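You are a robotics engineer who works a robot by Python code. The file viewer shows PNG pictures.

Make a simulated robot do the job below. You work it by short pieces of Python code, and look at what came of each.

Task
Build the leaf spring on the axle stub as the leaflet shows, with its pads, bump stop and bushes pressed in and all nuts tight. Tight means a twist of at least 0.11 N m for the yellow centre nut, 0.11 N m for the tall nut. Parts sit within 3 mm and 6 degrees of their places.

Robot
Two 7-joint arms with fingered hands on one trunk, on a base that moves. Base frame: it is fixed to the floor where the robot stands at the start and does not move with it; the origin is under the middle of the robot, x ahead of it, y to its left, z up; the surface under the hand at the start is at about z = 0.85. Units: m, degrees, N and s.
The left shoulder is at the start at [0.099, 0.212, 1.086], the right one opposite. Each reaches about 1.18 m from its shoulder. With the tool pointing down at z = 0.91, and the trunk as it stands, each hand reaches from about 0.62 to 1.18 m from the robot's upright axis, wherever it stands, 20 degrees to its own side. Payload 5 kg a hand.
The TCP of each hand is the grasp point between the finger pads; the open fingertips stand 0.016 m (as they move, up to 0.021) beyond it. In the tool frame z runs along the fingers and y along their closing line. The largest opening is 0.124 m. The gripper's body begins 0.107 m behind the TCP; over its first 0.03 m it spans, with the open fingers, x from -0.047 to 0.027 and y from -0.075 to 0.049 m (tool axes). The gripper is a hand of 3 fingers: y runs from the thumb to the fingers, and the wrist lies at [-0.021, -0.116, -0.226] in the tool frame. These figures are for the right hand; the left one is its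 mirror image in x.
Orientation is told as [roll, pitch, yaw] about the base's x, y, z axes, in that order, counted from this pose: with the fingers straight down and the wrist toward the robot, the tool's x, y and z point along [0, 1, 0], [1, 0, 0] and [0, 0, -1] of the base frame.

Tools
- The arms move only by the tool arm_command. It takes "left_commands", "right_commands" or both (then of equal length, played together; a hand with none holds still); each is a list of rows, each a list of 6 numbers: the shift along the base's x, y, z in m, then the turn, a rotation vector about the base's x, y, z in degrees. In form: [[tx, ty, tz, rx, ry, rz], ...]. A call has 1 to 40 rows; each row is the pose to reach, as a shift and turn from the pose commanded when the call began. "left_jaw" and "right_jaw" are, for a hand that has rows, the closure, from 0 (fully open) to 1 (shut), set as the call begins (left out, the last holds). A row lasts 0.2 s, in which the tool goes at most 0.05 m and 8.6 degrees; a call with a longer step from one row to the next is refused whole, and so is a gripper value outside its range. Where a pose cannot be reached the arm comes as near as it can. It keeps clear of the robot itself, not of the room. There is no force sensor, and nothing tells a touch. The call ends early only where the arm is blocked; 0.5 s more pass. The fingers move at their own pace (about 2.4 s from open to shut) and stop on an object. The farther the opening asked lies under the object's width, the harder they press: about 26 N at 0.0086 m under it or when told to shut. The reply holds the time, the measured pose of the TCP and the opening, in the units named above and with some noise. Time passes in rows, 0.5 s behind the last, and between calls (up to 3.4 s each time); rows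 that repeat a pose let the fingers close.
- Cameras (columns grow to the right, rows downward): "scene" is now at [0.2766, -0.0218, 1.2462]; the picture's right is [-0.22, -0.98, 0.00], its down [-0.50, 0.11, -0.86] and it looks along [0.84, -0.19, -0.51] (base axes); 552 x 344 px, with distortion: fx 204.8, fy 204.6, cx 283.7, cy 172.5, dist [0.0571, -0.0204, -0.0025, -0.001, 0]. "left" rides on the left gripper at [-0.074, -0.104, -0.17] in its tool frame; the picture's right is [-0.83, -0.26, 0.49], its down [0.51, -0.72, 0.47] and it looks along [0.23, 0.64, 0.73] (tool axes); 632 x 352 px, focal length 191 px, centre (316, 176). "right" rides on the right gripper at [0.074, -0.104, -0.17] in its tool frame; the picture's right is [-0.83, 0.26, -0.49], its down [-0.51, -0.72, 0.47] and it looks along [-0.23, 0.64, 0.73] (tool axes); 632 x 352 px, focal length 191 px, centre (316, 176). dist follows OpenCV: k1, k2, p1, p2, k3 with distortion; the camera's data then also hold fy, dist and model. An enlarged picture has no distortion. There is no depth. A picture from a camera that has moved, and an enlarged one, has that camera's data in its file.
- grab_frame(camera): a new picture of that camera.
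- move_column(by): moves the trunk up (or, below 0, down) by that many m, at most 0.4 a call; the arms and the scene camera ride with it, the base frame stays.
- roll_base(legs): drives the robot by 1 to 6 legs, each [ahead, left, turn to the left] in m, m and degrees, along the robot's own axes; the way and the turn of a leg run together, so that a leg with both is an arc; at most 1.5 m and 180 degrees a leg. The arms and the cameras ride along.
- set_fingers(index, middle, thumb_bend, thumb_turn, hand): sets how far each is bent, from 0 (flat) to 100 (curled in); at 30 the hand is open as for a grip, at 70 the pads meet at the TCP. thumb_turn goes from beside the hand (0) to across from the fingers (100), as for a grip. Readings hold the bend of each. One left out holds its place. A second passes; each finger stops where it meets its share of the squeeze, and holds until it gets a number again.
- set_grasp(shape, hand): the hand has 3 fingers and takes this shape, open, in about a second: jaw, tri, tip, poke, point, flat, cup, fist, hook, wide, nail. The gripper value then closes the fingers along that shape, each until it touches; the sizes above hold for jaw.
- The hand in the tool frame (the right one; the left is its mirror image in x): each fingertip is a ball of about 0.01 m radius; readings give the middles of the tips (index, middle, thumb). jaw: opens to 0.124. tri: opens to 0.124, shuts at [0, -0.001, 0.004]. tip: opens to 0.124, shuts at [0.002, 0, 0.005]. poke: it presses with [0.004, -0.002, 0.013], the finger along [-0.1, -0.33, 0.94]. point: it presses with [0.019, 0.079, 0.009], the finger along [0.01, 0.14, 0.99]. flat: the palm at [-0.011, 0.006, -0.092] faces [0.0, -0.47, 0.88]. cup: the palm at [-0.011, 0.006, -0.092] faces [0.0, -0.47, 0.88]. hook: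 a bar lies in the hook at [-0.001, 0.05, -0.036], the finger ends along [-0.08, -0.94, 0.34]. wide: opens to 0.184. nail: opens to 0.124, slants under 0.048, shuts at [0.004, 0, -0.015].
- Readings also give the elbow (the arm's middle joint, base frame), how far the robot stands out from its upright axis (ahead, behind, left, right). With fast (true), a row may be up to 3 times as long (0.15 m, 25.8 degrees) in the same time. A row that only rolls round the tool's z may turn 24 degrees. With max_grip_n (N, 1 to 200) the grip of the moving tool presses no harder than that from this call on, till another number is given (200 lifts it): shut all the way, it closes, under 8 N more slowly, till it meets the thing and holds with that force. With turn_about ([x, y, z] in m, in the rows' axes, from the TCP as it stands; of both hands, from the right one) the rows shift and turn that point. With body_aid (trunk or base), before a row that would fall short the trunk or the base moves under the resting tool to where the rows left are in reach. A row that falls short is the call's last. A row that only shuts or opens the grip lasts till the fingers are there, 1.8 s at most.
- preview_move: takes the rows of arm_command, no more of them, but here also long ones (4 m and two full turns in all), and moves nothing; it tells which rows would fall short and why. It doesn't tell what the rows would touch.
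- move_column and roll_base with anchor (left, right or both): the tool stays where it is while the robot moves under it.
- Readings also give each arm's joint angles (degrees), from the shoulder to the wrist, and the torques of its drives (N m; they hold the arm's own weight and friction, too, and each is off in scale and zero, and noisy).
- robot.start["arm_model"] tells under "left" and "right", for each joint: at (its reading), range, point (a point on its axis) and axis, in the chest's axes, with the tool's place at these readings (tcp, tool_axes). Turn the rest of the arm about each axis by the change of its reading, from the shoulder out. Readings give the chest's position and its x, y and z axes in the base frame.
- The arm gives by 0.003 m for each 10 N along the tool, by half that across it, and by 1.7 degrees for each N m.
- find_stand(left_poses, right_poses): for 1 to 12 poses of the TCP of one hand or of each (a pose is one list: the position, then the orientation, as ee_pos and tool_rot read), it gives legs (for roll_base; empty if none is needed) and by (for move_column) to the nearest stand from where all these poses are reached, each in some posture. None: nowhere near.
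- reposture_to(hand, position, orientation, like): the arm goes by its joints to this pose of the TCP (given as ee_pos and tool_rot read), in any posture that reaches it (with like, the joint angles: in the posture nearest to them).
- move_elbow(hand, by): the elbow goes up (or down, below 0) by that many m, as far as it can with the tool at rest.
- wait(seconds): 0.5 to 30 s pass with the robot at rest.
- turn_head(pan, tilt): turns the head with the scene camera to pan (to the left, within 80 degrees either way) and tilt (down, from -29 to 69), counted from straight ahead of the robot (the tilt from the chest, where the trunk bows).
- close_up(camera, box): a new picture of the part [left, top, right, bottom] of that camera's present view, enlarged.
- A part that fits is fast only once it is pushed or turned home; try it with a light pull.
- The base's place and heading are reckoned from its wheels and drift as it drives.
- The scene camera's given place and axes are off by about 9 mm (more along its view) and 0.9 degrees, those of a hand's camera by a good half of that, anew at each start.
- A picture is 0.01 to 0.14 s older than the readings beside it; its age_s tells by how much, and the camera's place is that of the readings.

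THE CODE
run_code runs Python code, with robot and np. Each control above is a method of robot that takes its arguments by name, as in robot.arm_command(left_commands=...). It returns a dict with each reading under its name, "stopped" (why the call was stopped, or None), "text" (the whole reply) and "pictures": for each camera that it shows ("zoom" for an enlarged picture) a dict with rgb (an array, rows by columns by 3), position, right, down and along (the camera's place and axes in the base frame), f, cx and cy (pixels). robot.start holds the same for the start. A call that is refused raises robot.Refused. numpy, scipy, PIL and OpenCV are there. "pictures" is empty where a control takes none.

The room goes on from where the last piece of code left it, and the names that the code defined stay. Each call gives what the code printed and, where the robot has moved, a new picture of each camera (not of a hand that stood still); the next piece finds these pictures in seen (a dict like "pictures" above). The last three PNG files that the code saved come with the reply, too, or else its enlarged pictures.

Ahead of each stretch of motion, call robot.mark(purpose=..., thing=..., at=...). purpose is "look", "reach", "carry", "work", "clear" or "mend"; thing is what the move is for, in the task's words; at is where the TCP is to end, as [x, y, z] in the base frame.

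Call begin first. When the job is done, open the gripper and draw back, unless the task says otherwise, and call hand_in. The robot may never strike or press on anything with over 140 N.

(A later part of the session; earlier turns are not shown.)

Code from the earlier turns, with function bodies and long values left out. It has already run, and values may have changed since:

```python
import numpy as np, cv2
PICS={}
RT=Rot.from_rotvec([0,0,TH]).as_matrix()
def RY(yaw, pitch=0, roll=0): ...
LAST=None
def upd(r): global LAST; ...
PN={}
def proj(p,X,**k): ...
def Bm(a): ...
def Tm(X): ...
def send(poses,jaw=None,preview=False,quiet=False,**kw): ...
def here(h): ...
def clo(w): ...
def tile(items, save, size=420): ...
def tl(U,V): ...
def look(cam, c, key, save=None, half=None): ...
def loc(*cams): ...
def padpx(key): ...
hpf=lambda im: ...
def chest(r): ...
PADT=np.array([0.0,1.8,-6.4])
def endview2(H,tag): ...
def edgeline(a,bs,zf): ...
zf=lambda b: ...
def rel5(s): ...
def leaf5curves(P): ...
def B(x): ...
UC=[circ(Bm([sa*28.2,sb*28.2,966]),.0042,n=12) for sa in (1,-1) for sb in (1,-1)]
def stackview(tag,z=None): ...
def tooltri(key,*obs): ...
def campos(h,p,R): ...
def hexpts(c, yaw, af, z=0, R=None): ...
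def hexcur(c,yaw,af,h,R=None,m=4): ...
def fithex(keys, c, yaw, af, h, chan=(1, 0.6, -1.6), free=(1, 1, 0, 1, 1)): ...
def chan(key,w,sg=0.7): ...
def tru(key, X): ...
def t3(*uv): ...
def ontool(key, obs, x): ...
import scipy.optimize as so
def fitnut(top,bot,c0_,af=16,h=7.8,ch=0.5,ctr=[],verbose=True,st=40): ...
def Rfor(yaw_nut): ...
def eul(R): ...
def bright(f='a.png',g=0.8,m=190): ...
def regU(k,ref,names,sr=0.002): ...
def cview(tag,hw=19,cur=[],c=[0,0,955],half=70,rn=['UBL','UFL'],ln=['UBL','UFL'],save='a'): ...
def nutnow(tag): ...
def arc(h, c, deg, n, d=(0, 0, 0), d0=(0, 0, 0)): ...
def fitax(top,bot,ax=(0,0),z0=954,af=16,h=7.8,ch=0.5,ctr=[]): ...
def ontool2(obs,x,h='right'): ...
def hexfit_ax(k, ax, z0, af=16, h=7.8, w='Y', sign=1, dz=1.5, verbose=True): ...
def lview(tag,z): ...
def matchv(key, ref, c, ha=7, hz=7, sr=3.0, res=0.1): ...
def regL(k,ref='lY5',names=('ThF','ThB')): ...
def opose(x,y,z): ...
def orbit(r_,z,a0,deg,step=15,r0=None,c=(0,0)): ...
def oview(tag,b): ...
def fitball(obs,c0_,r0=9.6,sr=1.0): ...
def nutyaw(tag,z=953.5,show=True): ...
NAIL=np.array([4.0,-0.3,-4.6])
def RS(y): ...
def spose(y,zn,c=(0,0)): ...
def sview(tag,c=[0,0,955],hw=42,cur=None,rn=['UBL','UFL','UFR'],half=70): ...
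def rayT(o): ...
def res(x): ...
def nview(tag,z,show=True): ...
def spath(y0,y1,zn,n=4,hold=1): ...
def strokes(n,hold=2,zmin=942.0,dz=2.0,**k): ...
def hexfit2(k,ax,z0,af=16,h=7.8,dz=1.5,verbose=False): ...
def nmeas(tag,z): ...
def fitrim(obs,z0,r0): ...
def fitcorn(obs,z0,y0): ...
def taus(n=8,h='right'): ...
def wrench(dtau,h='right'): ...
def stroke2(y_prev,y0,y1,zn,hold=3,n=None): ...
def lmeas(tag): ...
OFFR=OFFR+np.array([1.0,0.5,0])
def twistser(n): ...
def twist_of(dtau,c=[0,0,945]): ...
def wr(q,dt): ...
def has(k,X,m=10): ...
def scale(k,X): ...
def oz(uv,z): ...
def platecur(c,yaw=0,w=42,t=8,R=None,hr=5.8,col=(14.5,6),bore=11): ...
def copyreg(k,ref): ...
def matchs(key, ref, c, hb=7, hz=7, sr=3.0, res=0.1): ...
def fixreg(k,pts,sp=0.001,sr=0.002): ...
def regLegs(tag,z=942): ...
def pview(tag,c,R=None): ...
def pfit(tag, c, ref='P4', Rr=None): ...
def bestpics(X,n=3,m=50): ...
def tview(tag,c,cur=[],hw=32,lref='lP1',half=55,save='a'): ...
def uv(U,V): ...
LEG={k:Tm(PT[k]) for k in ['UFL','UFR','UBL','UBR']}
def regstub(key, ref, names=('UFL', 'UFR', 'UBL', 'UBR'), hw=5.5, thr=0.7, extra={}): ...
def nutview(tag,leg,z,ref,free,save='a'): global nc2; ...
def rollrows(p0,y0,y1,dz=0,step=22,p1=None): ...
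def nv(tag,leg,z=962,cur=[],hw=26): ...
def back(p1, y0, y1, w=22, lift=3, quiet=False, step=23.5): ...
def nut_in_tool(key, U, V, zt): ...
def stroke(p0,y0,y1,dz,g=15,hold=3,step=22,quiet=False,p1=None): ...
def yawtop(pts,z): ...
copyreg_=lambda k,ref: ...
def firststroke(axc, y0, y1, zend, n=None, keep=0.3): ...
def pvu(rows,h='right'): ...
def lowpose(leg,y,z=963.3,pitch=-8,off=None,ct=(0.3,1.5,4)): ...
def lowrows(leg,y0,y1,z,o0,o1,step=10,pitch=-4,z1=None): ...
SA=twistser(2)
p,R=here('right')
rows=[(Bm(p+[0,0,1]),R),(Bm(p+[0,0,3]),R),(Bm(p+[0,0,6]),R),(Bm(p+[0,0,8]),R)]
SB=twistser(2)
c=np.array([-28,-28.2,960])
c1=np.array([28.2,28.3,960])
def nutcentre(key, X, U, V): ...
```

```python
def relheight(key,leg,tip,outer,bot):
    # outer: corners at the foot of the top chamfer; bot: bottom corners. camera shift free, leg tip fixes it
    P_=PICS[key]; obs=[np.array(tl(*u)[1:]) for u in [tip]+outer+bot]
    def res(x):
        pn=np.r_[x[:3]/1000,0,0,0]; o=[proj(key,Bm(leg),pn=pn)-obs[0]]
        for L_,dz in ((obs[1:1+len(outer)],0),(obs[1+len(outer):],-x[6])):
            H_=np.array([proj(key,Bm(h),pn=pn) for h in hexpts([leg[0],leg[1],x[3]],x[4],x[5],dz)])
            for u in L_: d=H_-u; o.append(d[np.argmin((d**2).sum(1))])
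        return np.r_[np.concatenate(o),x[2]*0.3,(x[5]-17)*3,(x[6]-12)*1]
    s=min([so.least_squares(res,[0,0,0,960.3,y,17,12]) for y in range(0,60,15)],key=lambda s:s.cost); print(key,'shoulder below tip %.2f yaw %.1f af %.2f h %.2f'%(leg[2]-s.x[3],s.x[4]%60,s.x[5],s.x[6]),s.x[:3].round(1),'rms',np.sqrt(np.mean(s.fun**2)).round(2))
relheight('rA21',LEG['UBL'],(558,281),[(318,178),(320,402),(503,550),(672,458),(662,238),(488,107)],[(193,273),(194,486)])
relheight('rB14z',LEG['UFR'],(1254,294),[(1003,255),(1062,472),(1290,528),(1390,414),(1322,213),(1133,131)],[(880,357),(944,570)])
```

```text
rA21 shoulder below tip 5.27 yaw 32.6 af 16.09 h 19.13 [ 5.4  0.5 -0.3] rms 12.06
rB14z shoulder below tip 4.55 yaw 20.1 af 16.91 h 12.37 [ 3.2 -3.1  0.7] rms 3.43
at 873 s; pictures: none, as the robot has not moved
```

```python
def relheight(key,leg,tip,outer,bot):
    obs=[np.array(tl(*u)[1:]) for u in [tip]+outer+bot]
    x0=so.least_squares(lambda x:proj(key,Bm(leg),pn=np.r_[x/1000,0,0,0,0])-obs[0],[0.,0.]).x
    def res(x):
        pn=np.r_[x[:3]/1000,0,0,0]; o=[2*(proj(key,Bm(leg),pn=pn)-obs[0])]
        for L_,dz in ((obs[1:1+len(outer)],0),(obs[1+len(outer):],-x[6])):
            H_=np.array([proj(key,Bm(h),pn=pn) for h in hexpts([leg[0],leg[1],x[3]],x[4],x[5],dz)])
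            for u in L_: d=H_-u; o.append(d[np.argmin((d**2).sum(1))])
        return np.r_[np.concatenate(o),x[2]*0.3,(x[5]-17)*3,(x[6]-12)*1]
    s=min([so.least_squares(res,[x0[0],x0[1],0,960.6,y,17,12]) for y in range(0,60,10)],key=lambda s:s.cost); print(key,'shoulder below tip %.2f yaw %.1f af %.2f h %.2f'%(leg[2]-s.x[3],s.x[4]%60,s.x[5],s.x[6]),s.x[:3].round(1),'rms',np.sqrt(np.mean(s.fun**2)).round(2),s.fun.round(0))
relheight('rA21',LEG['UBL'],(558,281),[(318,178),(320,402),(503,550),(672,458),(662,238),(488,107)],[(193,273),(194,486)])
relheight('rB14z',LEG['UFR'],(1254,294),[(1003,255),(1062,472),(1290,528),(1390,414),(1322,213),(1133,131)],[(880,357),(944,570)])
```

```text
rA21 shoulder below tip 5.23 yaw 29.9 af 17.08 h 11.85 [ 5.4  0.1 -0.7] rms 0.69 [-0. -1. -0.  1.  0.  1.  0. -1.  0.  0. -0.  2.  0. -1.  0. -1. -0.  1. -0.  0. -0.]
rB14z shoulder below tip 4.55 yaw 20.1 af 16.91 h 12.37 [ 3.2 -3.1  0.7] rms 3.43 [ 0.  0.  3. -0.  7. -1. -8.  9. -0. -2. -2. -4.  0. -2. -0.  1. -1. -2.  0. -0.  0.]
at 873 s; pictures: none, as the robot has not moved
```

```python
relheight('rB14z',LEG['UFR'],(1254,294),[(1003,255),(1068,470),(1390,414),(1322,213),(1133,131)],[(880,357),(944,570)])
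```

```text
rB14z shoulder below tip 4.84 yaw 19.3 af 16.99 h 11.99 [ 3.2 -2.7  0.1] rms 1.08 [ 1.  1.  1. -0.  2.  1. -1.  1. -2. -2. -0. -1. -0. -1. -2. -2.  0. -0. -0.]
at 873 s; pictures: none, as the robot has not moved
```

```python
q,Rq=lowpose(LEG['UFR'],169,z=964.4,pitch=-3,off=(4.3,-0.1,0),ct=(0,1.2,4)); print(q)
p,R=here('right')
rows=[(Bm(p+(q+[0,0,5]-p)*0.5),RY(151,-3.5)),(Bm(q+[0,0,5]),RY(166,-3)),(Bm(q+[0,0,2]),Rq),(Bm(q),Rq)]
r=send({'right':rows},{'right':clo(20)},fast=True,quiet=True)
robot.mark(purpose='work',thing='tall nut',at=list(Bm([-28,-28.2,964.5])))
r=send({'right':[(Bm(q),Rq)]*3},{'right':1.0},max_grip_n=16)
nv('B15',LEG['UFR'],z=958,cur=hexcur([-28,-28.2,961.3],19.3,16.6,13),hw=28)
```

```text
[-30.8783 -28.3383 964.4   ]
clock 875.9 stopped None
right T [-31.2 -26.2 966. ] rpy [ -0.1  -2.8 168.7] w 0.0009 tri bend [71.0, 71.0, 69.0, 100.0] 
   tips [[0.0128, 0.0056, 0.0049], [-0.0132, 0.007, 0.0039], [-0.0003, -0.0125, 0.0022]] 
   q [128.6, 29.5, -78.4, 105.0, 135.4, -101.0, -84.9] tau [34.63, -0.14, 14.16, 0.72, 1.81, -0.69, 0.22] elbow [-0.043 -0.443  1.094]
autoreg [('scene', 41)]
at 876 s; pictures: scene, right, a.png
```

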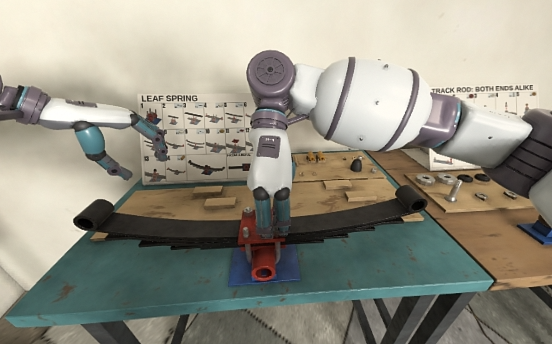

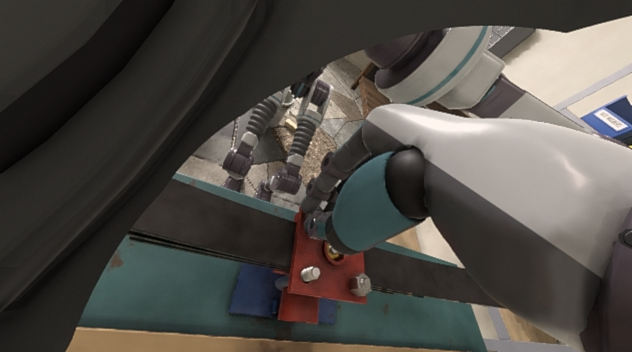

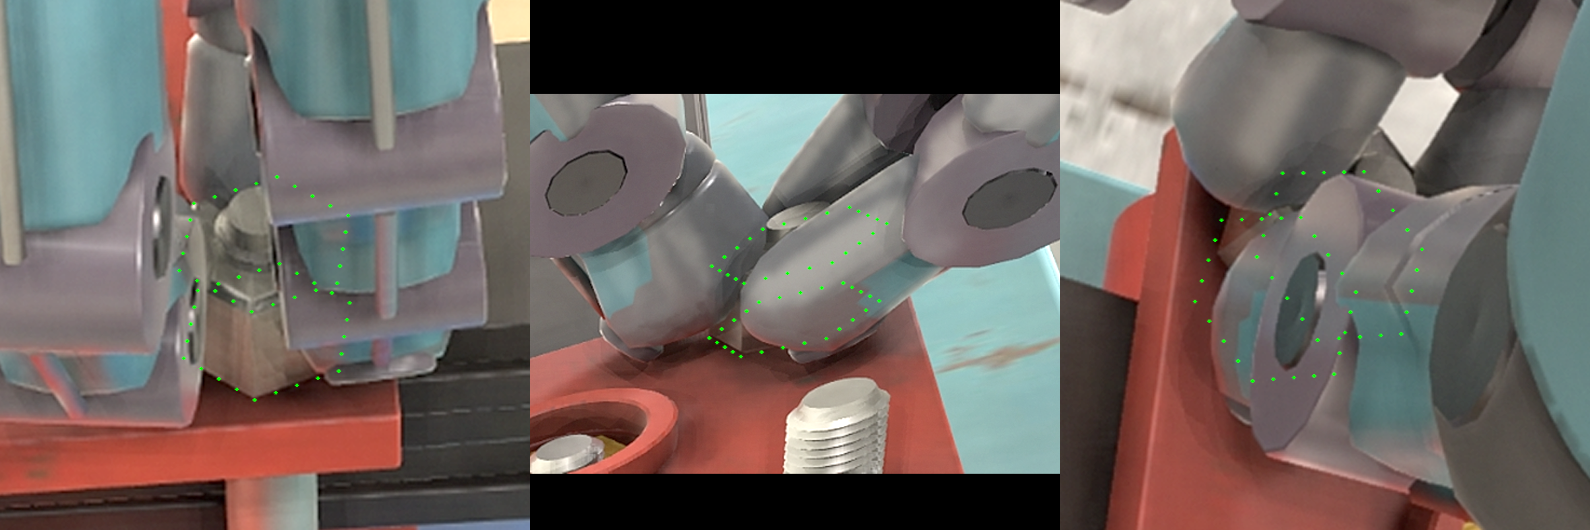

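```python
robot.mark(purpose='mend',thing='tall nut',at=list(Bm([-28,-28.2,963])))
p,R=here('right')
r=send({'right':[(Bm(p),R),(Bm(p),R),(Bm(p+[-0.8,0,-0.7]),R)]},{'right':clo(20)})
q=p+[-1.0,0,-2.6]
robot.mark(purpose='work',thing='tall nut',at=list(Bm([-28,-28.2,963])))
r=send({'right':[(Bm(q),R)]*3},{'right':1.0},max_grip_n=14)
nv('B16',LEG['UFR'],z=958,cur=hexcur([-28,-28.2,961.3],19.3,16.6,13),hw=28)
```

```text
clock 877.9 stopped None
right T [-32.7 -27.3 966.4] rpy [  0.1  -2.6 168.7] w 0.0203 tri bend [64.0, 64.0, 63.0, 100.0] 
   tips [[0.0119, 0.019, 0.0045], [-0.0113, 0.0197, 0.0051], [-0.0002, -0.0211, 0.0034]] 
   q [128.7, 29.5, -78.4, 105.2, 135.3, -101.0, -84.7] tau [34.74, -0.18, 13.0, -0.67, 1.08, -0.1, 0.07] elbow [-0.046 -0.439  1.095]
clock 879.0 stopped None
right T [-31.9 -27.3 966.3] rpy [  0.1  -2.2 168.7] w 0.0 tri bend [69.0, 70.0, 68.0, 100.0] 
   tips [[0.0129, 0.0078, 0.0061], [-0.013, 0.0082, 0.0069], [-0.0007, -0.0162, 0.004]] 
   q [128.6, 29.5, -78.9, 105.2, 135.0, -100.6, -85.1] tau [30.8, -0.74, 10.73, 0.48, 0.7, -1.07, 0.15] elbow [-0.045 -0.443  1.099]
autoreg [('scene', 47)]
at 880 s; pictures: scene, a.png
```

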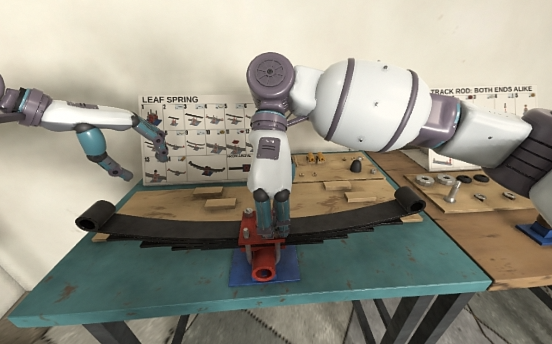

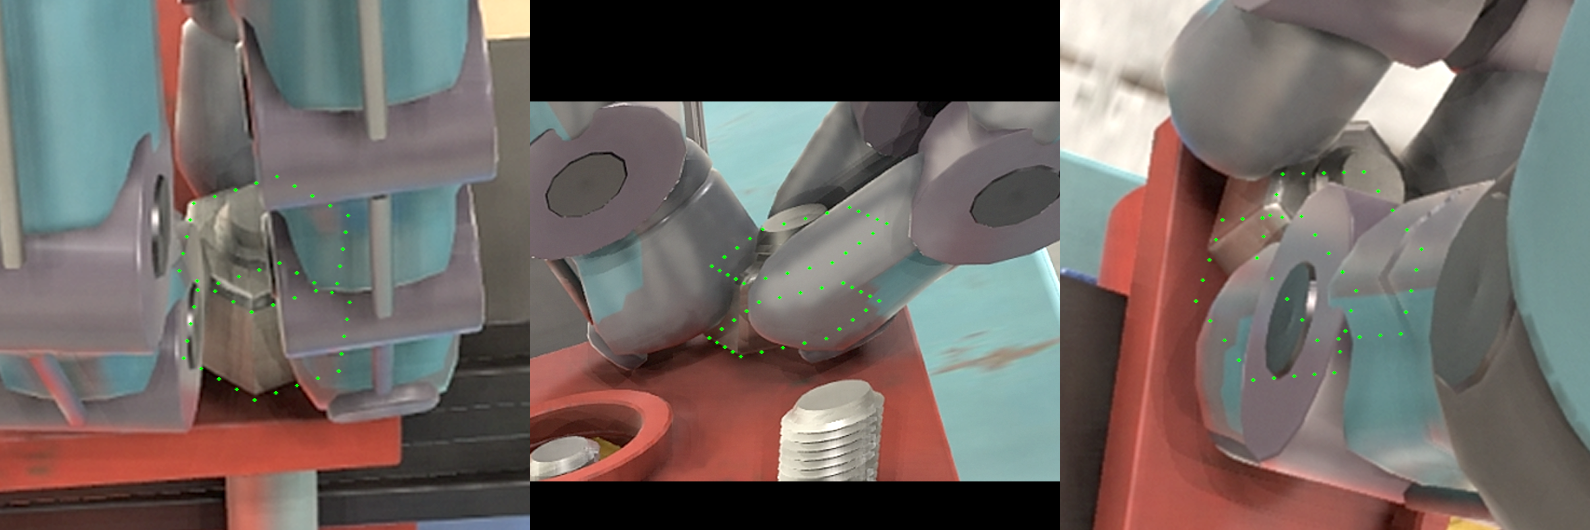

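```python
c=np.array([-22,-28.2,957]); look('left',c,'lB16z',half=18); copyreg('lB16z','lP8')
look('right',[0,0,955],'rB16w',half=60); regstub('rB16w','rB12w',('UBL','UBR'),thr=0.6)
tile([('lB16z',c,26,[]),('rB16w',[-10,-10,955],50,UC)],'a',size=790); bright('a.png')
print(upd(robot.wait(seconds=0.5))['right_fingertips'],LAST['right_gripper_width'],LAST['right_joint torques'])
```

```text
regstub 3 res [0.6, 0.4, 0.4] true TCP [-23.5 -29.5 965.1] cmd [-31.9 -28.3 961.8]
[[0.0137, 0.0048, 0.006], [-0.0139, -0.0012, 0.0009], [0.001, -0.0107, 0.0044]] 0.0 [29.24, -2.41, 9.51, 3.66, 2.04, -1.47, 0.53]
at 882 s; pictures: scene, a.png
```

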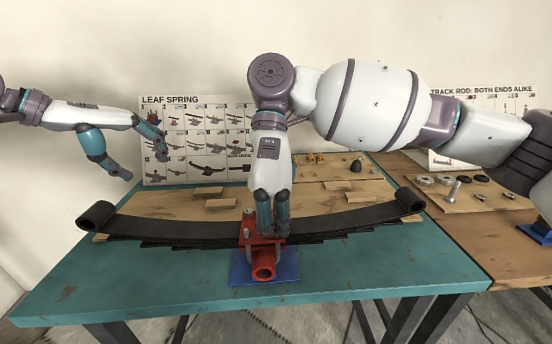

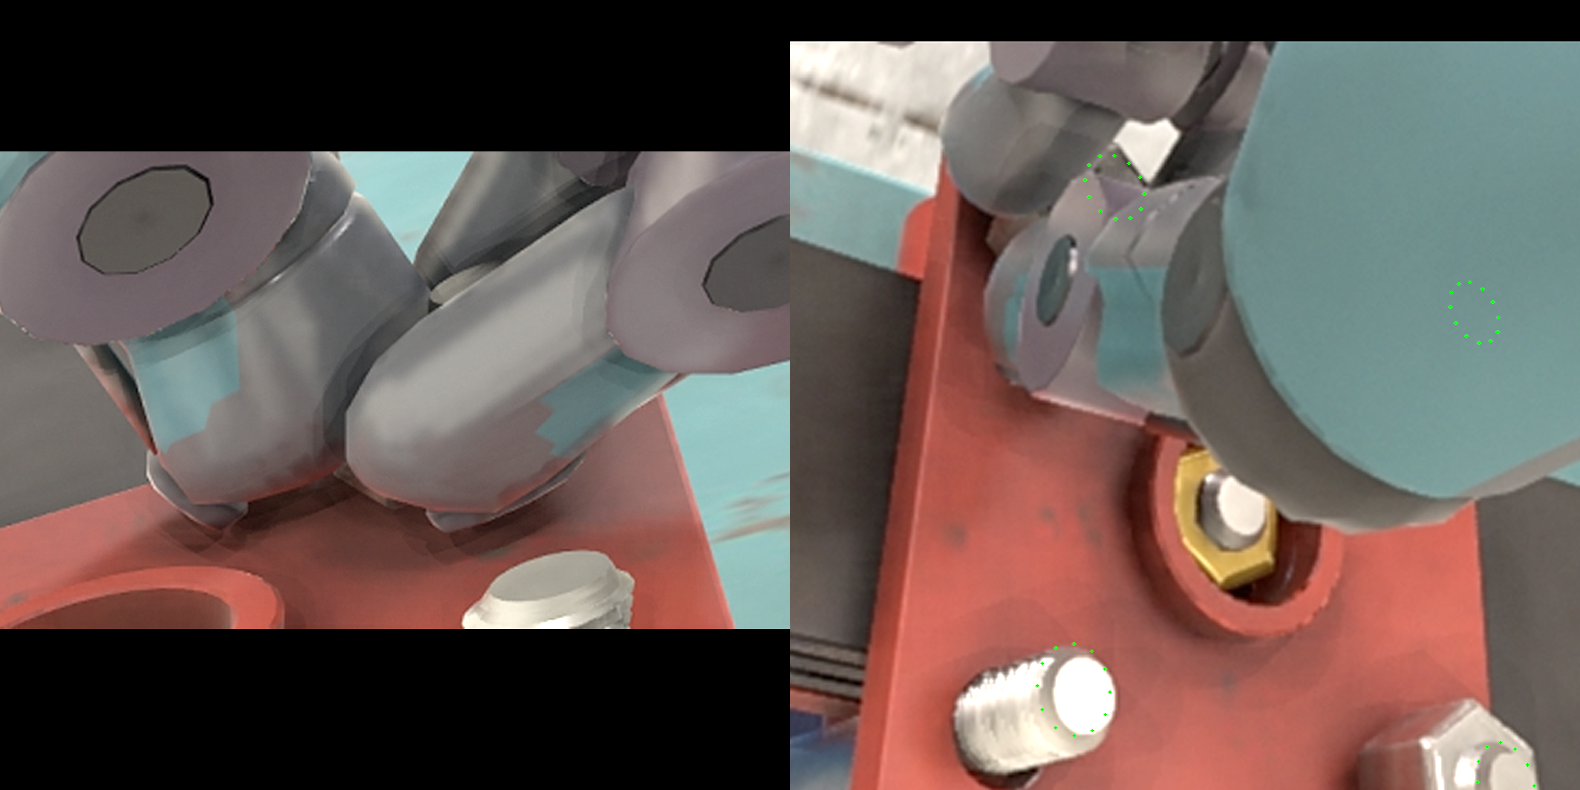

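```python
robot.mark(purpose='mend',thing='tall nut',at=list(Bm([-28,-28.2,964.5])))
q,Rq=lowpose(LEG['UFR'],169,z=964.0,pitch=-2,off=(4.6,-0.3,0),ct=(0,0,4)); print(q)
r=send({'right':[(Bm(q+[1,0,0]),Rq),(Bm(q+[0,0,0.5]),Rq),(Bm(q+[0,0,0.5]),Rq),(Bm(q),Rq)]},{'right':clo(19)},max_grip_n=200)
robot.mark(purpose='work',thing='tall nut',at=list(Bm([-28,-28.2,964.5])))
r=send({'right':[(Bm(q),Rq)]*3},{'right':clo(2)})
r=upd(robot.wait(seconds=0.5)); print(r['right_fingertips'],r['right_gripper_width'],r['right_bend'])
look('right',[0,0,955],'rB17w',half=60); regstub('rB17w','rB16w',('UBL','UBR'),thr=0.6)
nv('B17',LEG['UFR'],z=958,cur=hexcur([-28,-28.2,961.3],19.3,16.6,13),hw=28)
```

```text
[-32.4231 -27.8963 964.    ]
clock 883.0 stopped None
right T [-32.6 -28.1 966. ] rpy [  0.1  -1.9 169.1] w 0.0233 tri bend [64.0, 62.0, 62.0, 100.0] 
   tips [[0.0134, 0.0189, 0.0048], [-0.0117, 0.0209, 0.0048], [-0.0003, -0.0229, 0.0028]] 
   q [128.6, 29.7, -78.8, 105.8, 134.6, -100.6, -85.1] tau [33.89, -1.21, 14.43, -0.71, 0.99, -0.12, 0.1] elbow [-0.046 -0.443  1.099]
clock 884.5 stopped None
right T [-32.1 -28.6 967.2] rpy [ -0.1  -2.1 169.1] w 0.0022 tri bend [71.0, 71.0, 68.0, 100.0] 
   tips [[0.0111, 0.0039, 0.0038], [-0.0143, 0.0055, 0.0031], [0.0, -0.0115, 0.0023]] 
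   q [128.5, 29.7, -78.7, 105.6, 134.7, -100.7, -85.2] tau [34.75, -1.65, 13.25, 0.63, 1.8, -0.07, 0.19] elbow [-0.044 -0.44   1.099]
[[0.0114, 0.0035, 0.0041], [-0.0137, 0.003, 0.0025], [0.0015, -0.0123, 0.0035]] 0.0 [71.0, 72.0, 68.0, 100.0]
regstub 2 res [0.2, 0.2] true TCP [-25.6 -29.3 964.8] cmd [-32.4 -27.9 964. ]
autoreg [('scene', 52)]
at 885 s; pictures: scene, a.png
```

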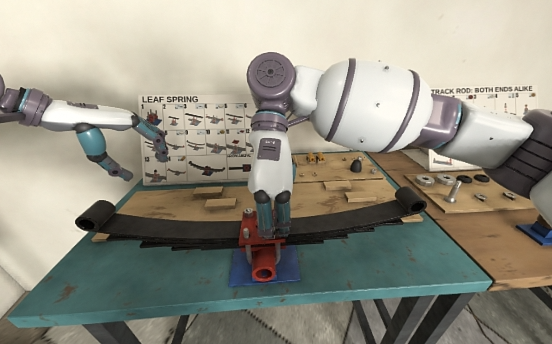

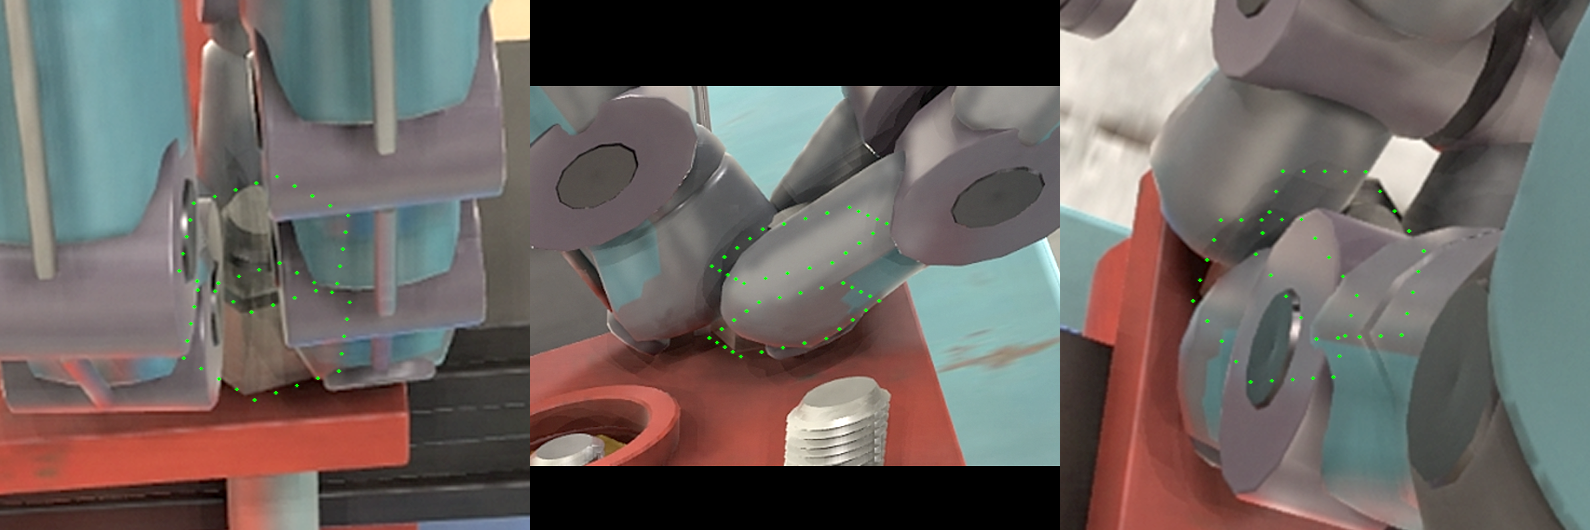

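```python
print(NAIL, PADT)
import types
names=[k for k,v in globals().items() if isinstance(v,types.FunctionType)]
print(names[-60:])
print([k for k in PICS if 'Y' in k][-40:])
```

```text
[ 4.  -0.3 -4.6] [ 0.   1.8 -6.4]
['bright', 'cview', 'regU', 'nutnow', 'arc', 'fitax', 'ontool2', 'RS', 'spose', 'hexfit_ax', 'lview', 'spath', 'matchv', 'regL', 'opose', 'orbit', 'oview', 'fitball', 'nutyaw', 'sview', 'rayT', 'res', 'nview', 'nmeas', 'stroke', 'strokes', 'hexfit2', 'fitrim', 'fitcorn', 'taus', 'wrench', 'stroke2', 'lmeas', 'twistser', 'twist_of', 'wr', 'has', 'scale', 'platecur', 'oz', 'copyreg', 'matchs', 'fixreg', 'regLegs', 'pview', 'pfit', 'bestpics', 'tview', 'regstub', 'rollrows', 'back', 'nut_in_tool', 'yawtop', 'copyreg_', 'firststroke', 'pvu', 'lowpose', 'lowrows', 'nutcentre', 'relheight']
['lY7', 'sY7', 'rY8', 'lY8', 'sY8', 'rY9', 'lY9', 'sY9', 'lY9b', 'rY10', 'lY10', 'sY10', 'lY11', 'lY12', 'sY12', 'rY12', 'lY12b', 'lY13', 'rY13', 'sY13', 'lY14', 'rY14', 'sY14', 'lY14b', 'sY14b', 'sY15', 'lY15', 'rY15', 'sY16', 'lY16', 'rY16', 'sY17', 'lY17', 'rY17', 'sY18', 'lY18', 'rY18', 'sY19', 'lY19', 'rY19']
at 885 s; pictures: none, as the robot has not moved
```

```python
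for k in ['lY15','lY16','lY17','lY18','lY19','sY13','sY14','sY15','sY16','sY17','sY18','sY19']:
    p=PICS[k]; print(k,p['pose'], (Tm(PICS['r'+k[1:]]['tcp'][0]).round(1), np.degrees(np.arctan2(*( (PICS['r'+k[1:]]['tcp'][1][:,1])@RT)[1::-1])).round(0)) if 'r'+k[1:] in PICS else '')
tile([(k,[0,0,955],45,[]) for k in ['lY17','sY14','lY19']],'a',size=530); bright('a.png')
```

```text
lY15 left@348.5 (array([-32.7, -56.1, 970.6]), np.float64(50.0))
lY16 left@349.8 (array([-38.1, -62. , 971.1]), np.float64(49.0))
lY17 left@357.9 (array([  1.5,   0.5, 953.7]), np.float64(104.0))
lY18 left@360.7 (array([  0.8,   2.7, 945.4]), np.float64(104.0))
lY19 left@362.2 (array([  2.1,  -0.5, 945.8]), np.float64(72.0))
sY13 scene@341.0 (array([-20.2, -51.2, 972.9]), np.float64(50.0))
sY14 scene@347.5 (array([-30.2, -49.7, 969.4]), np.float64(50.0))
sY15 scene@348.5 (array([-32.7, -56.1, 970.6]), np.float64(50.0))
sY16 scene@349.8 (array([-38.1, -62. , 971.1]), np.float64(49.0))
sY17 scene@357.9 (array([  1.5,   0.5, 953.7]), np.float64(104.0))
sY18 scene@360.7 (array([  0.8,   2.7, 945.4]), np.float64(104.0))
sY19 scene@362.2 (array([  2.1,  -0.5, 945.8]), np.float64(72.0))
at 885 s; pictures: a.png
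```

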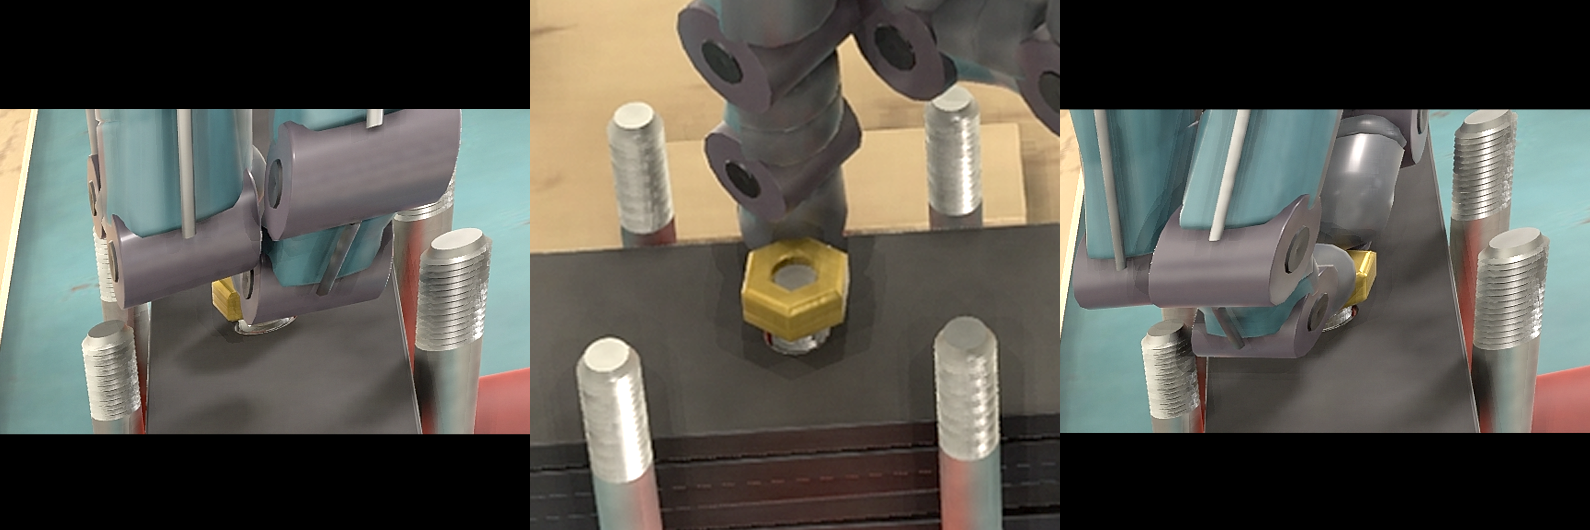

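```python
tile([(k,[0,0,955],45,[]) for k in ['sW1','sS50b','sT9']],'a',size=530); bright('a.png')
tile([(k,[0,0,955],45,[]) for k in ['lW1','rW1','rU1']],'b',size=530); bright('b.png')
for k in ['rW1','rU1','rY4','rY3']: print(k,Tm(PICS[k]['tcp'][0]).round(1), np.degrees(np.arctan2(*( (PICS[k]['tcp'][1][:,1])@RT)[1::-1])).round(0))
print(OFFR)
tile([(k,Tm(PICS['rY4']['tcp'][0])+[0,0,5],45,[]) for k in ['sY4','lY4','rY4']],'c',size=530); bright('c.png')
```

```text
rW1 [  1.1   0.1 941. ] 68.0
rU1 [  2.   -1.2 944.4] 14.0
rY4 [ 323.2 -104.3  871.6] 27.0
rY3 [ 322.6 -104.2  854.1] 27.0
[-3.   2.2 -0.3]
at 885 s; pictures: a.png, b.png, c.png
```

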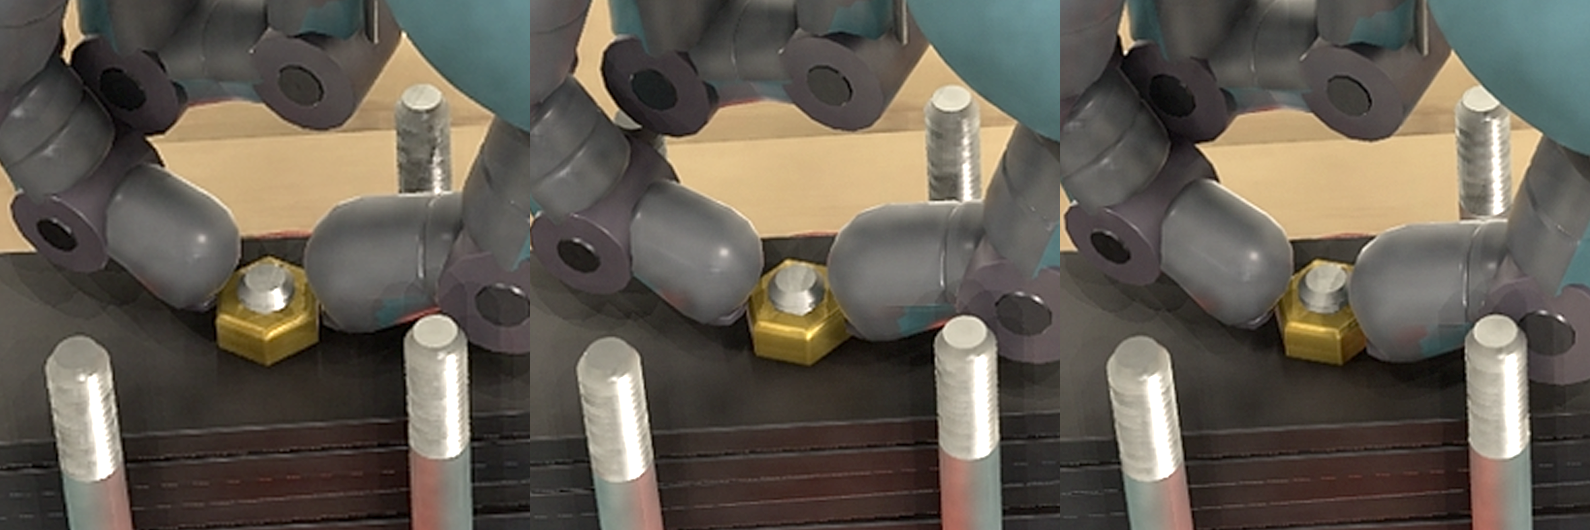

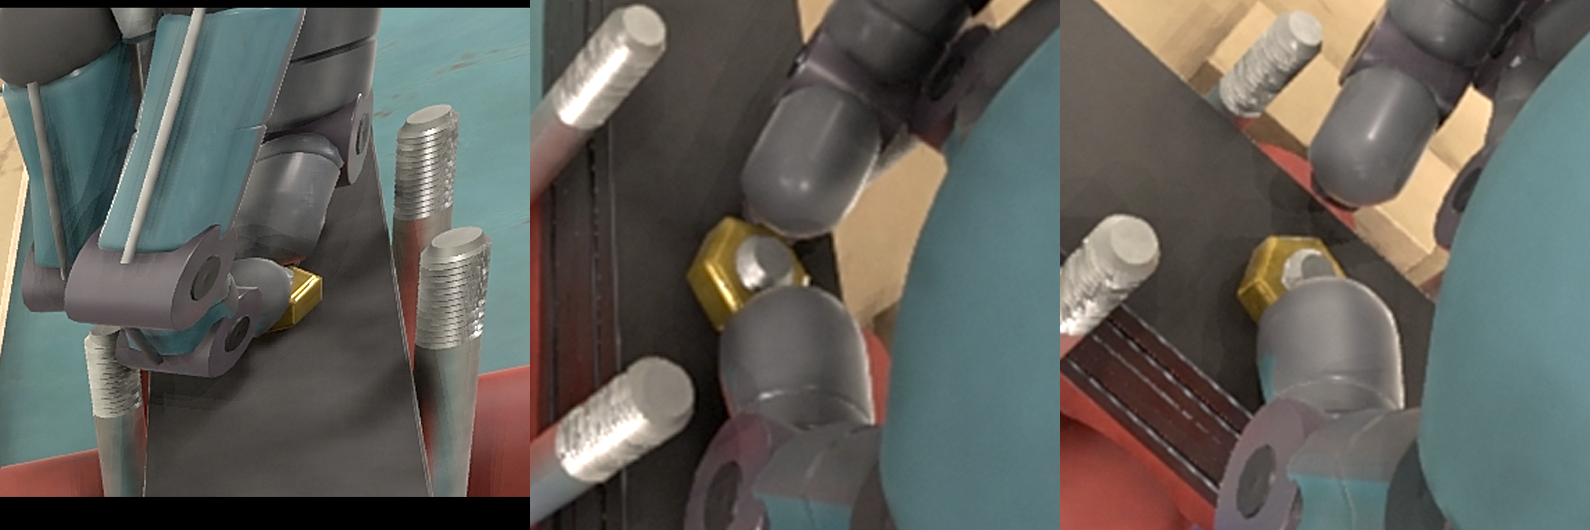

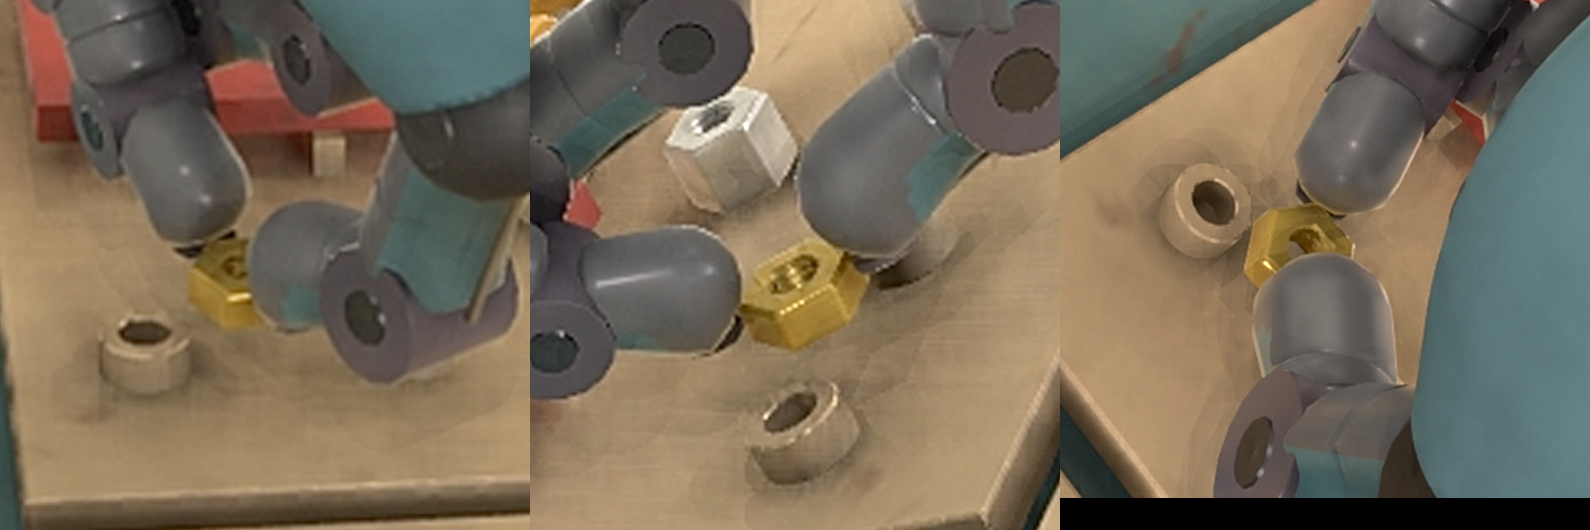

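```python
robot.mark(purpose='mend',thing='tall nut',at=list(Bm([-28,-28.2,963.7])))
q,Rq=lowpose(LEG['UFR'],169,z=963.2,pitch=1.5,off=(4.6,-0.3,0),ct=(0,0.3,4)); print(q)
r=send({'right':[(Bm(q+[0,0,1.5]),Rq),(Bm(q+[0,0,1.5]),Rq),(Bm(q+[0,0,1]),Rq),(Bm(q),Rq)]},{'right':clo(19)},max_grip_n=200)
robot.mark(purpose='work',thing='tall nut',at=list(Bm([-28,-28.2,963.7])))
r=send({'right':[(Bm(q),Rq)]*3},{'right':1.0},max_grip_n=15)
f=np.array(r['right_fingertips'])*1000
if f[0,1]>7.5 and f[1,1]>7:
    r=send({'right':lowrows(LEG['UFR'],169,119,963.2,(4.6,-0.3,0),(3.6,-0.3,0),step=8.4,pitch=1.5)})
nv('B18',LEG['UFR'],z=958,cur=hexcur([-28,-28.2,961.3],19.3,16.6,13),hw=28)
```

```text
[-32.3686 -27.9069 963.2   ]
clock 886.8 stopped None
right T [-34.4 -27.9 963.9] rpy [  0.1   1.5 169. ] w 0.0198 tri bend [64.0, 64.0, 63.0, 100.0] 
   tips [[0.0119, 0.0187, 0.0049], [-0.0123, 0.0186, 0.0038], [0.0007, -0.0209, 0.0028]] 
   q [129.2, 29.8, -78.7, 107.6, 132.1, -99.9, -84.3] tau [32.75, 0.11, 13.11, -1.15, 0.98, -0.07, 0.01] elbow [-0.047 -0.442  1.098]
clock 888.2 stopped None
right T [-32.6 -30.3 966.4] rpy [  0.4   1.9 169. ] w 0.0043 tri bend [70.0, 65.0, 69.0, 100.0] 
   tips [[0.0116, 0.0059, 0.0044], [-0.0126, 0.0175, 0.0044], [-0.0002, -0.0159, 0.0052]] 
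   q [129.4, 29.9, -78.7, 107.6, 131.9, -100.1, -84.1] tau [31.82, -4.51, 12.94, -0.07, 1.03, 1.7, -0.38] elbow [-0.048 -0.439  1.103]
autoreg [('scene', 45)]
at 888 s; pictures: scene, right, a.png
```

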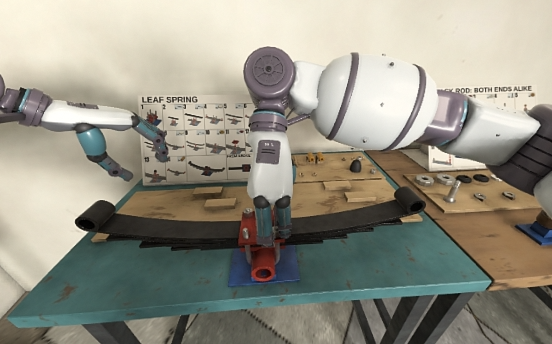

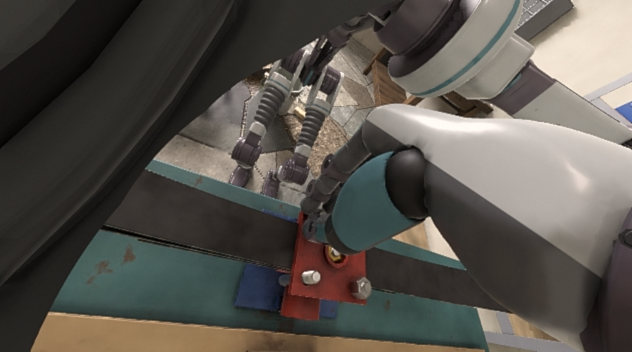

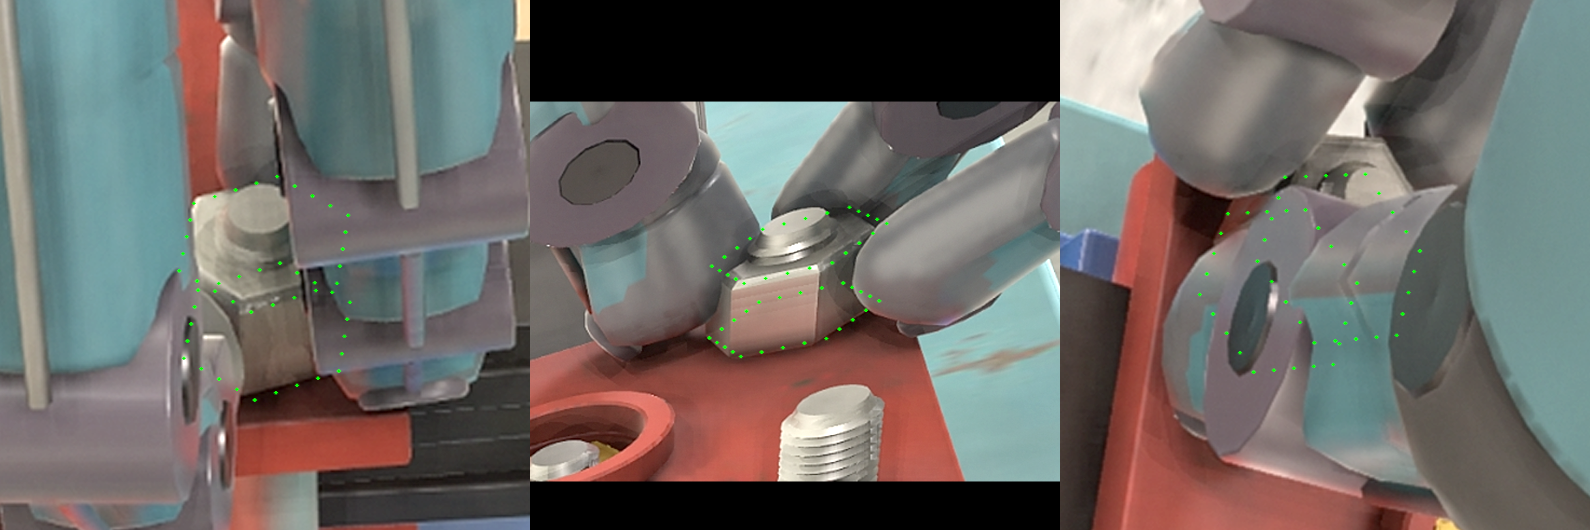

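```python
robot.mark(purpose='mend',thing='tall nut',at=list(Bm([-28,-28.2,964.3])))
q,Rq=lowpose(LEG['UFR'],164,z=964.4,pitch=0,off=(4.6,-0.3,0),ct=(0,0,4)); print(q)
r=send({'right':[(Bm(q+[0,0,1]),RY(169)),(Bm(q+[0,0,2]),RY(167)),(Bm(q+[0,0,1.5]),Rq),(Bm(q+[0,0,0.3]),Rq)]},{'right':clo(17)},max_grip_n=200)
robot.mark(purpose='work',thing='tall nut',at=list(Bm([-28,-28.2,964])))
def lowrows(leg,y0,y1,z,o0,o1,step=10,pitch=0,z1=None,ct=(0,0,4)):
    n=int(np.ceil(abs(y1-y0)/step)); out=[]
    for i in range(1,n+1):
        t=i/n; q,R=lowpose(leg,y0+(y1-y0)*t,z=z if z1 is None else z+(z1-z)*t,pitch=pitch,off=np.array(o0)+(np.array(o1)-np.array(o0))*t,ct=ct); out.append((Bm(q),R))
    return out
rows=[(Bm(q),Rq),(Bm(q),Rq),(Bm(q-[0,0,0.8]),Rq)]+lowrows(LEG['UFR'],164,114,963.4,(4.6,-0.3,0),(3.6,-0.3,0),step=8.4)
r=send({'right':rows},{'right':1.0},max_grip_n=15)
nv('B19',LEG['UFR'],z=958,cur=hexcur([-28,-28.2,961.3],13-50,16.6,13),hw=28)
```

```text
[-32.5602 -27.8697 964.4   ]
clock 889.3 stopped None
right T [-32.4 -29.2 966.2] rpy [  0.2   0.2 164. ] w 0.0159 tri bend [65.0, 65.0, 65.0, 100.0] 
   tips [[0.0122, 0.018, 0.0047], [-0.0115, 0.0184, 0.0048], [-0.0003, -0.0207, 0.0034]] 
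   q [129.7, 30.9, -79.1, 107.3, 133.4, -97.5, -81.1] tau [35.43, -1.1, 14.56, -1.35, 1.03, -0.07, 0.11] elbow [-0.051 -0.453  1.104]
clock 892.0 stopped None
right T [-28.7 -30.9 965.6] rpy [ -0.1   0.  113.8] w 0.0 tri bend [71.0, 73.0, 70.0, 100.0] 
   tips [[0.0126, 0.0033, 0.0026], [-0.0134, -0.001, -0.0004], [-0.0039, -0.007, 0.0033]] 
   q [133.7, 43.5, -82.8, 118.0, 123.9, -69.5, -41.8] tau [29.06, -7.96, 13.76, 1.74, 2.65, 2.43, 0.36] elbow [-0.112 -0.539  1.125]
autoreg [('scene', 34)]
at 892 s; pictures: scene, right, a.png
```

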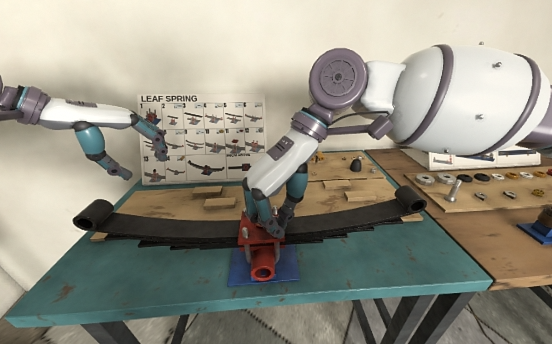

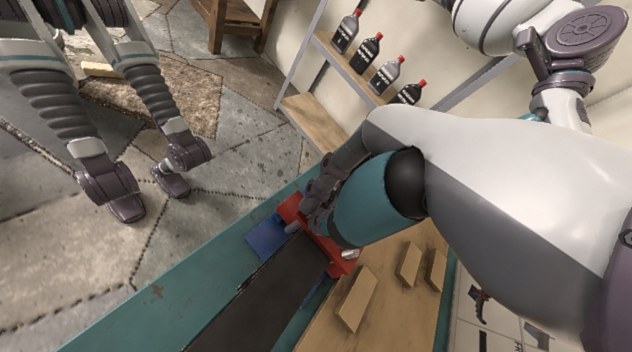

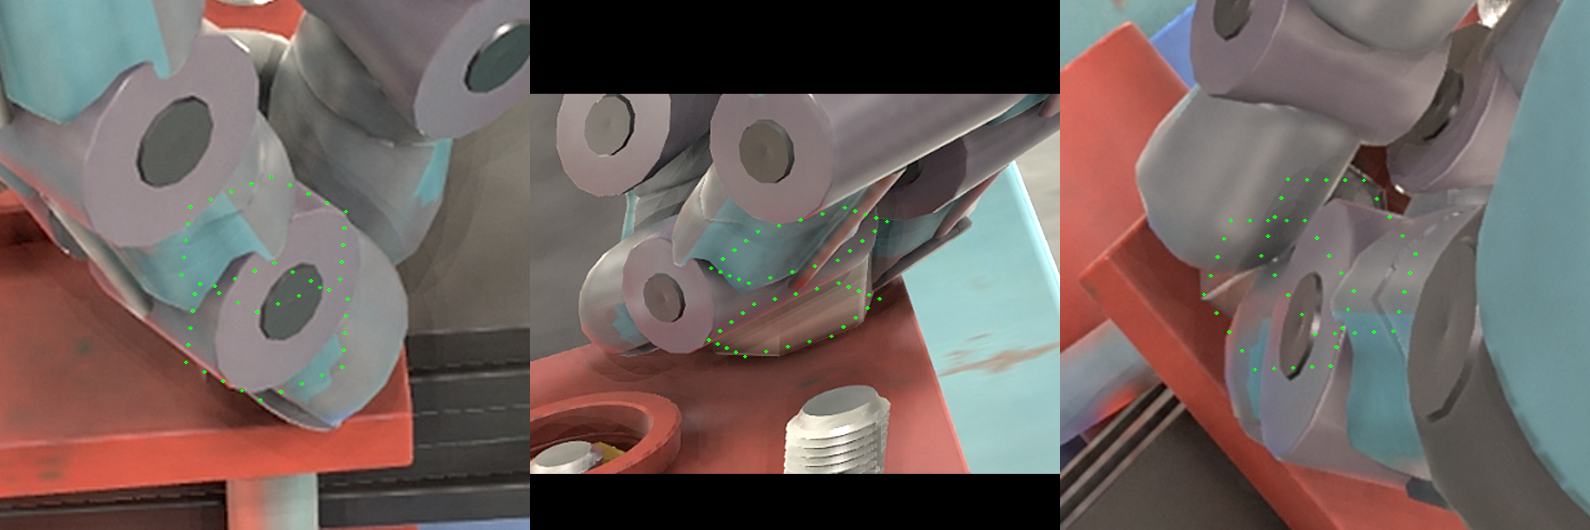

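```python
robot.mark(purpose='mend',thing='tall nut',at=list(Bm([-28,-28.2,975])))
p,R=here('right')
rows=[(Bm(p+[0,0,1]),R),(Bm(p+[0,0,3]),R),(Bm(p+[0,0,8]),R),(Bm(p+[0,0,16]),RY(108)),(Bm(p+[0,0,26]),RY(100))]
r=send({'right':rows},{'right':clo(30)},max_grip_n=200,quiet=True)
r=upd(robot.set_grasp(shape='tip',hand='right')); print(r['right_fingertips'])
p,R=here('right'); q=np.array([-31.5,-30.2,980])
rows=[(Bm(p+(q-p)*i/12),RY(100-98*i/12)) for i in range(1,13)]
if pvu(rows): r=send({'right':rows},{'right':clo(25)})
nv('B20',LEG['UFR'],z=962,cur=hexcur([-28,-28.2,961.2],46,16.6,13),hw=40)
```

```text
[[0.0007, 0.0688, 0.0041], [-0.0126, -0.004, -0.054], [-0.0004, -0.0701, 0.0031]]
12 every row is in reach
clock 898.3 stopped None
right T [-32.4 -30.6 982.7] rpy [0.3 0.2 1.7] w 0.0242 tip bend [61.0, 93.0, 62.0, 100.0] 
   tips [[0.0025, 0.0222, 0.005], [-0.0132, -0.0041, -0.0572], [0.0002, -0.0231, 0.0036]] 
   q [151.7, 37.5, -92.9, 138.4, 76.0, -88.7, 99.3] tau [28.82, -2.93, 13.14, -6.83, -1.11, -0.38, 0.08] elbow [-0.113 -0.497  1.242]
autoreg [('scene', 27)]
at 898 s; pictures: scene, right, a.png
```

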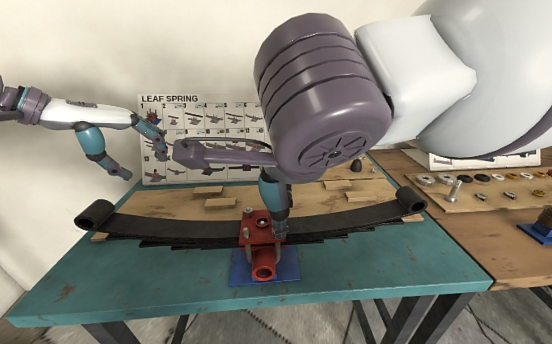

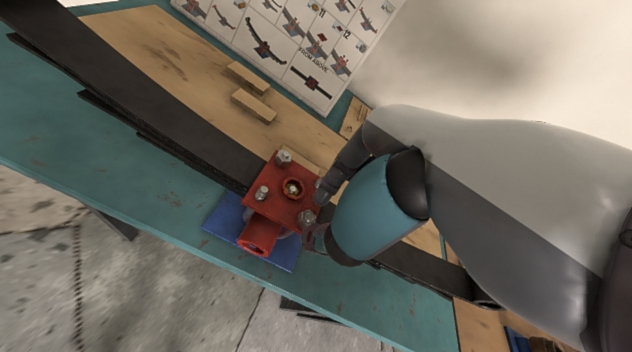

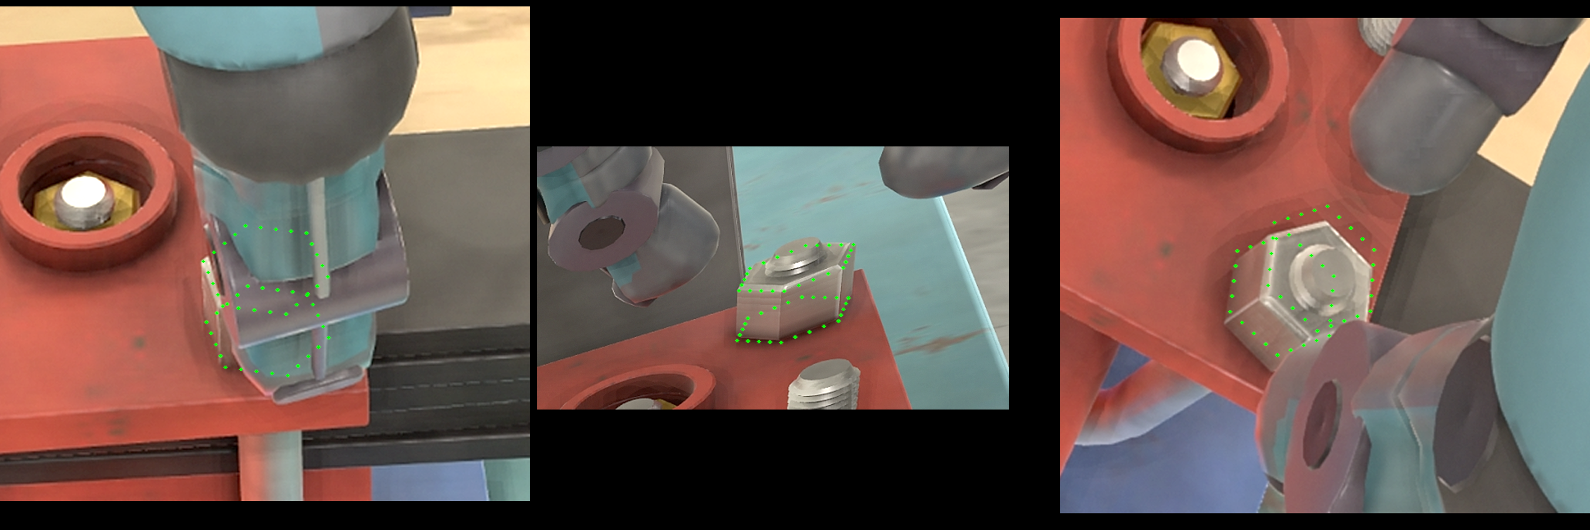

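```python
look('right',[0,0,955],'rB20w',half=60); look('right',[-28,-28,960],'rB20z',half=29)
tile([('rB20w',[0,0,955],60,UC),('rB20z',[-30,-28,960],17,[])],'a',size=790); bright('a.png')
```

```text
at 898 s; pictures: a.png
```

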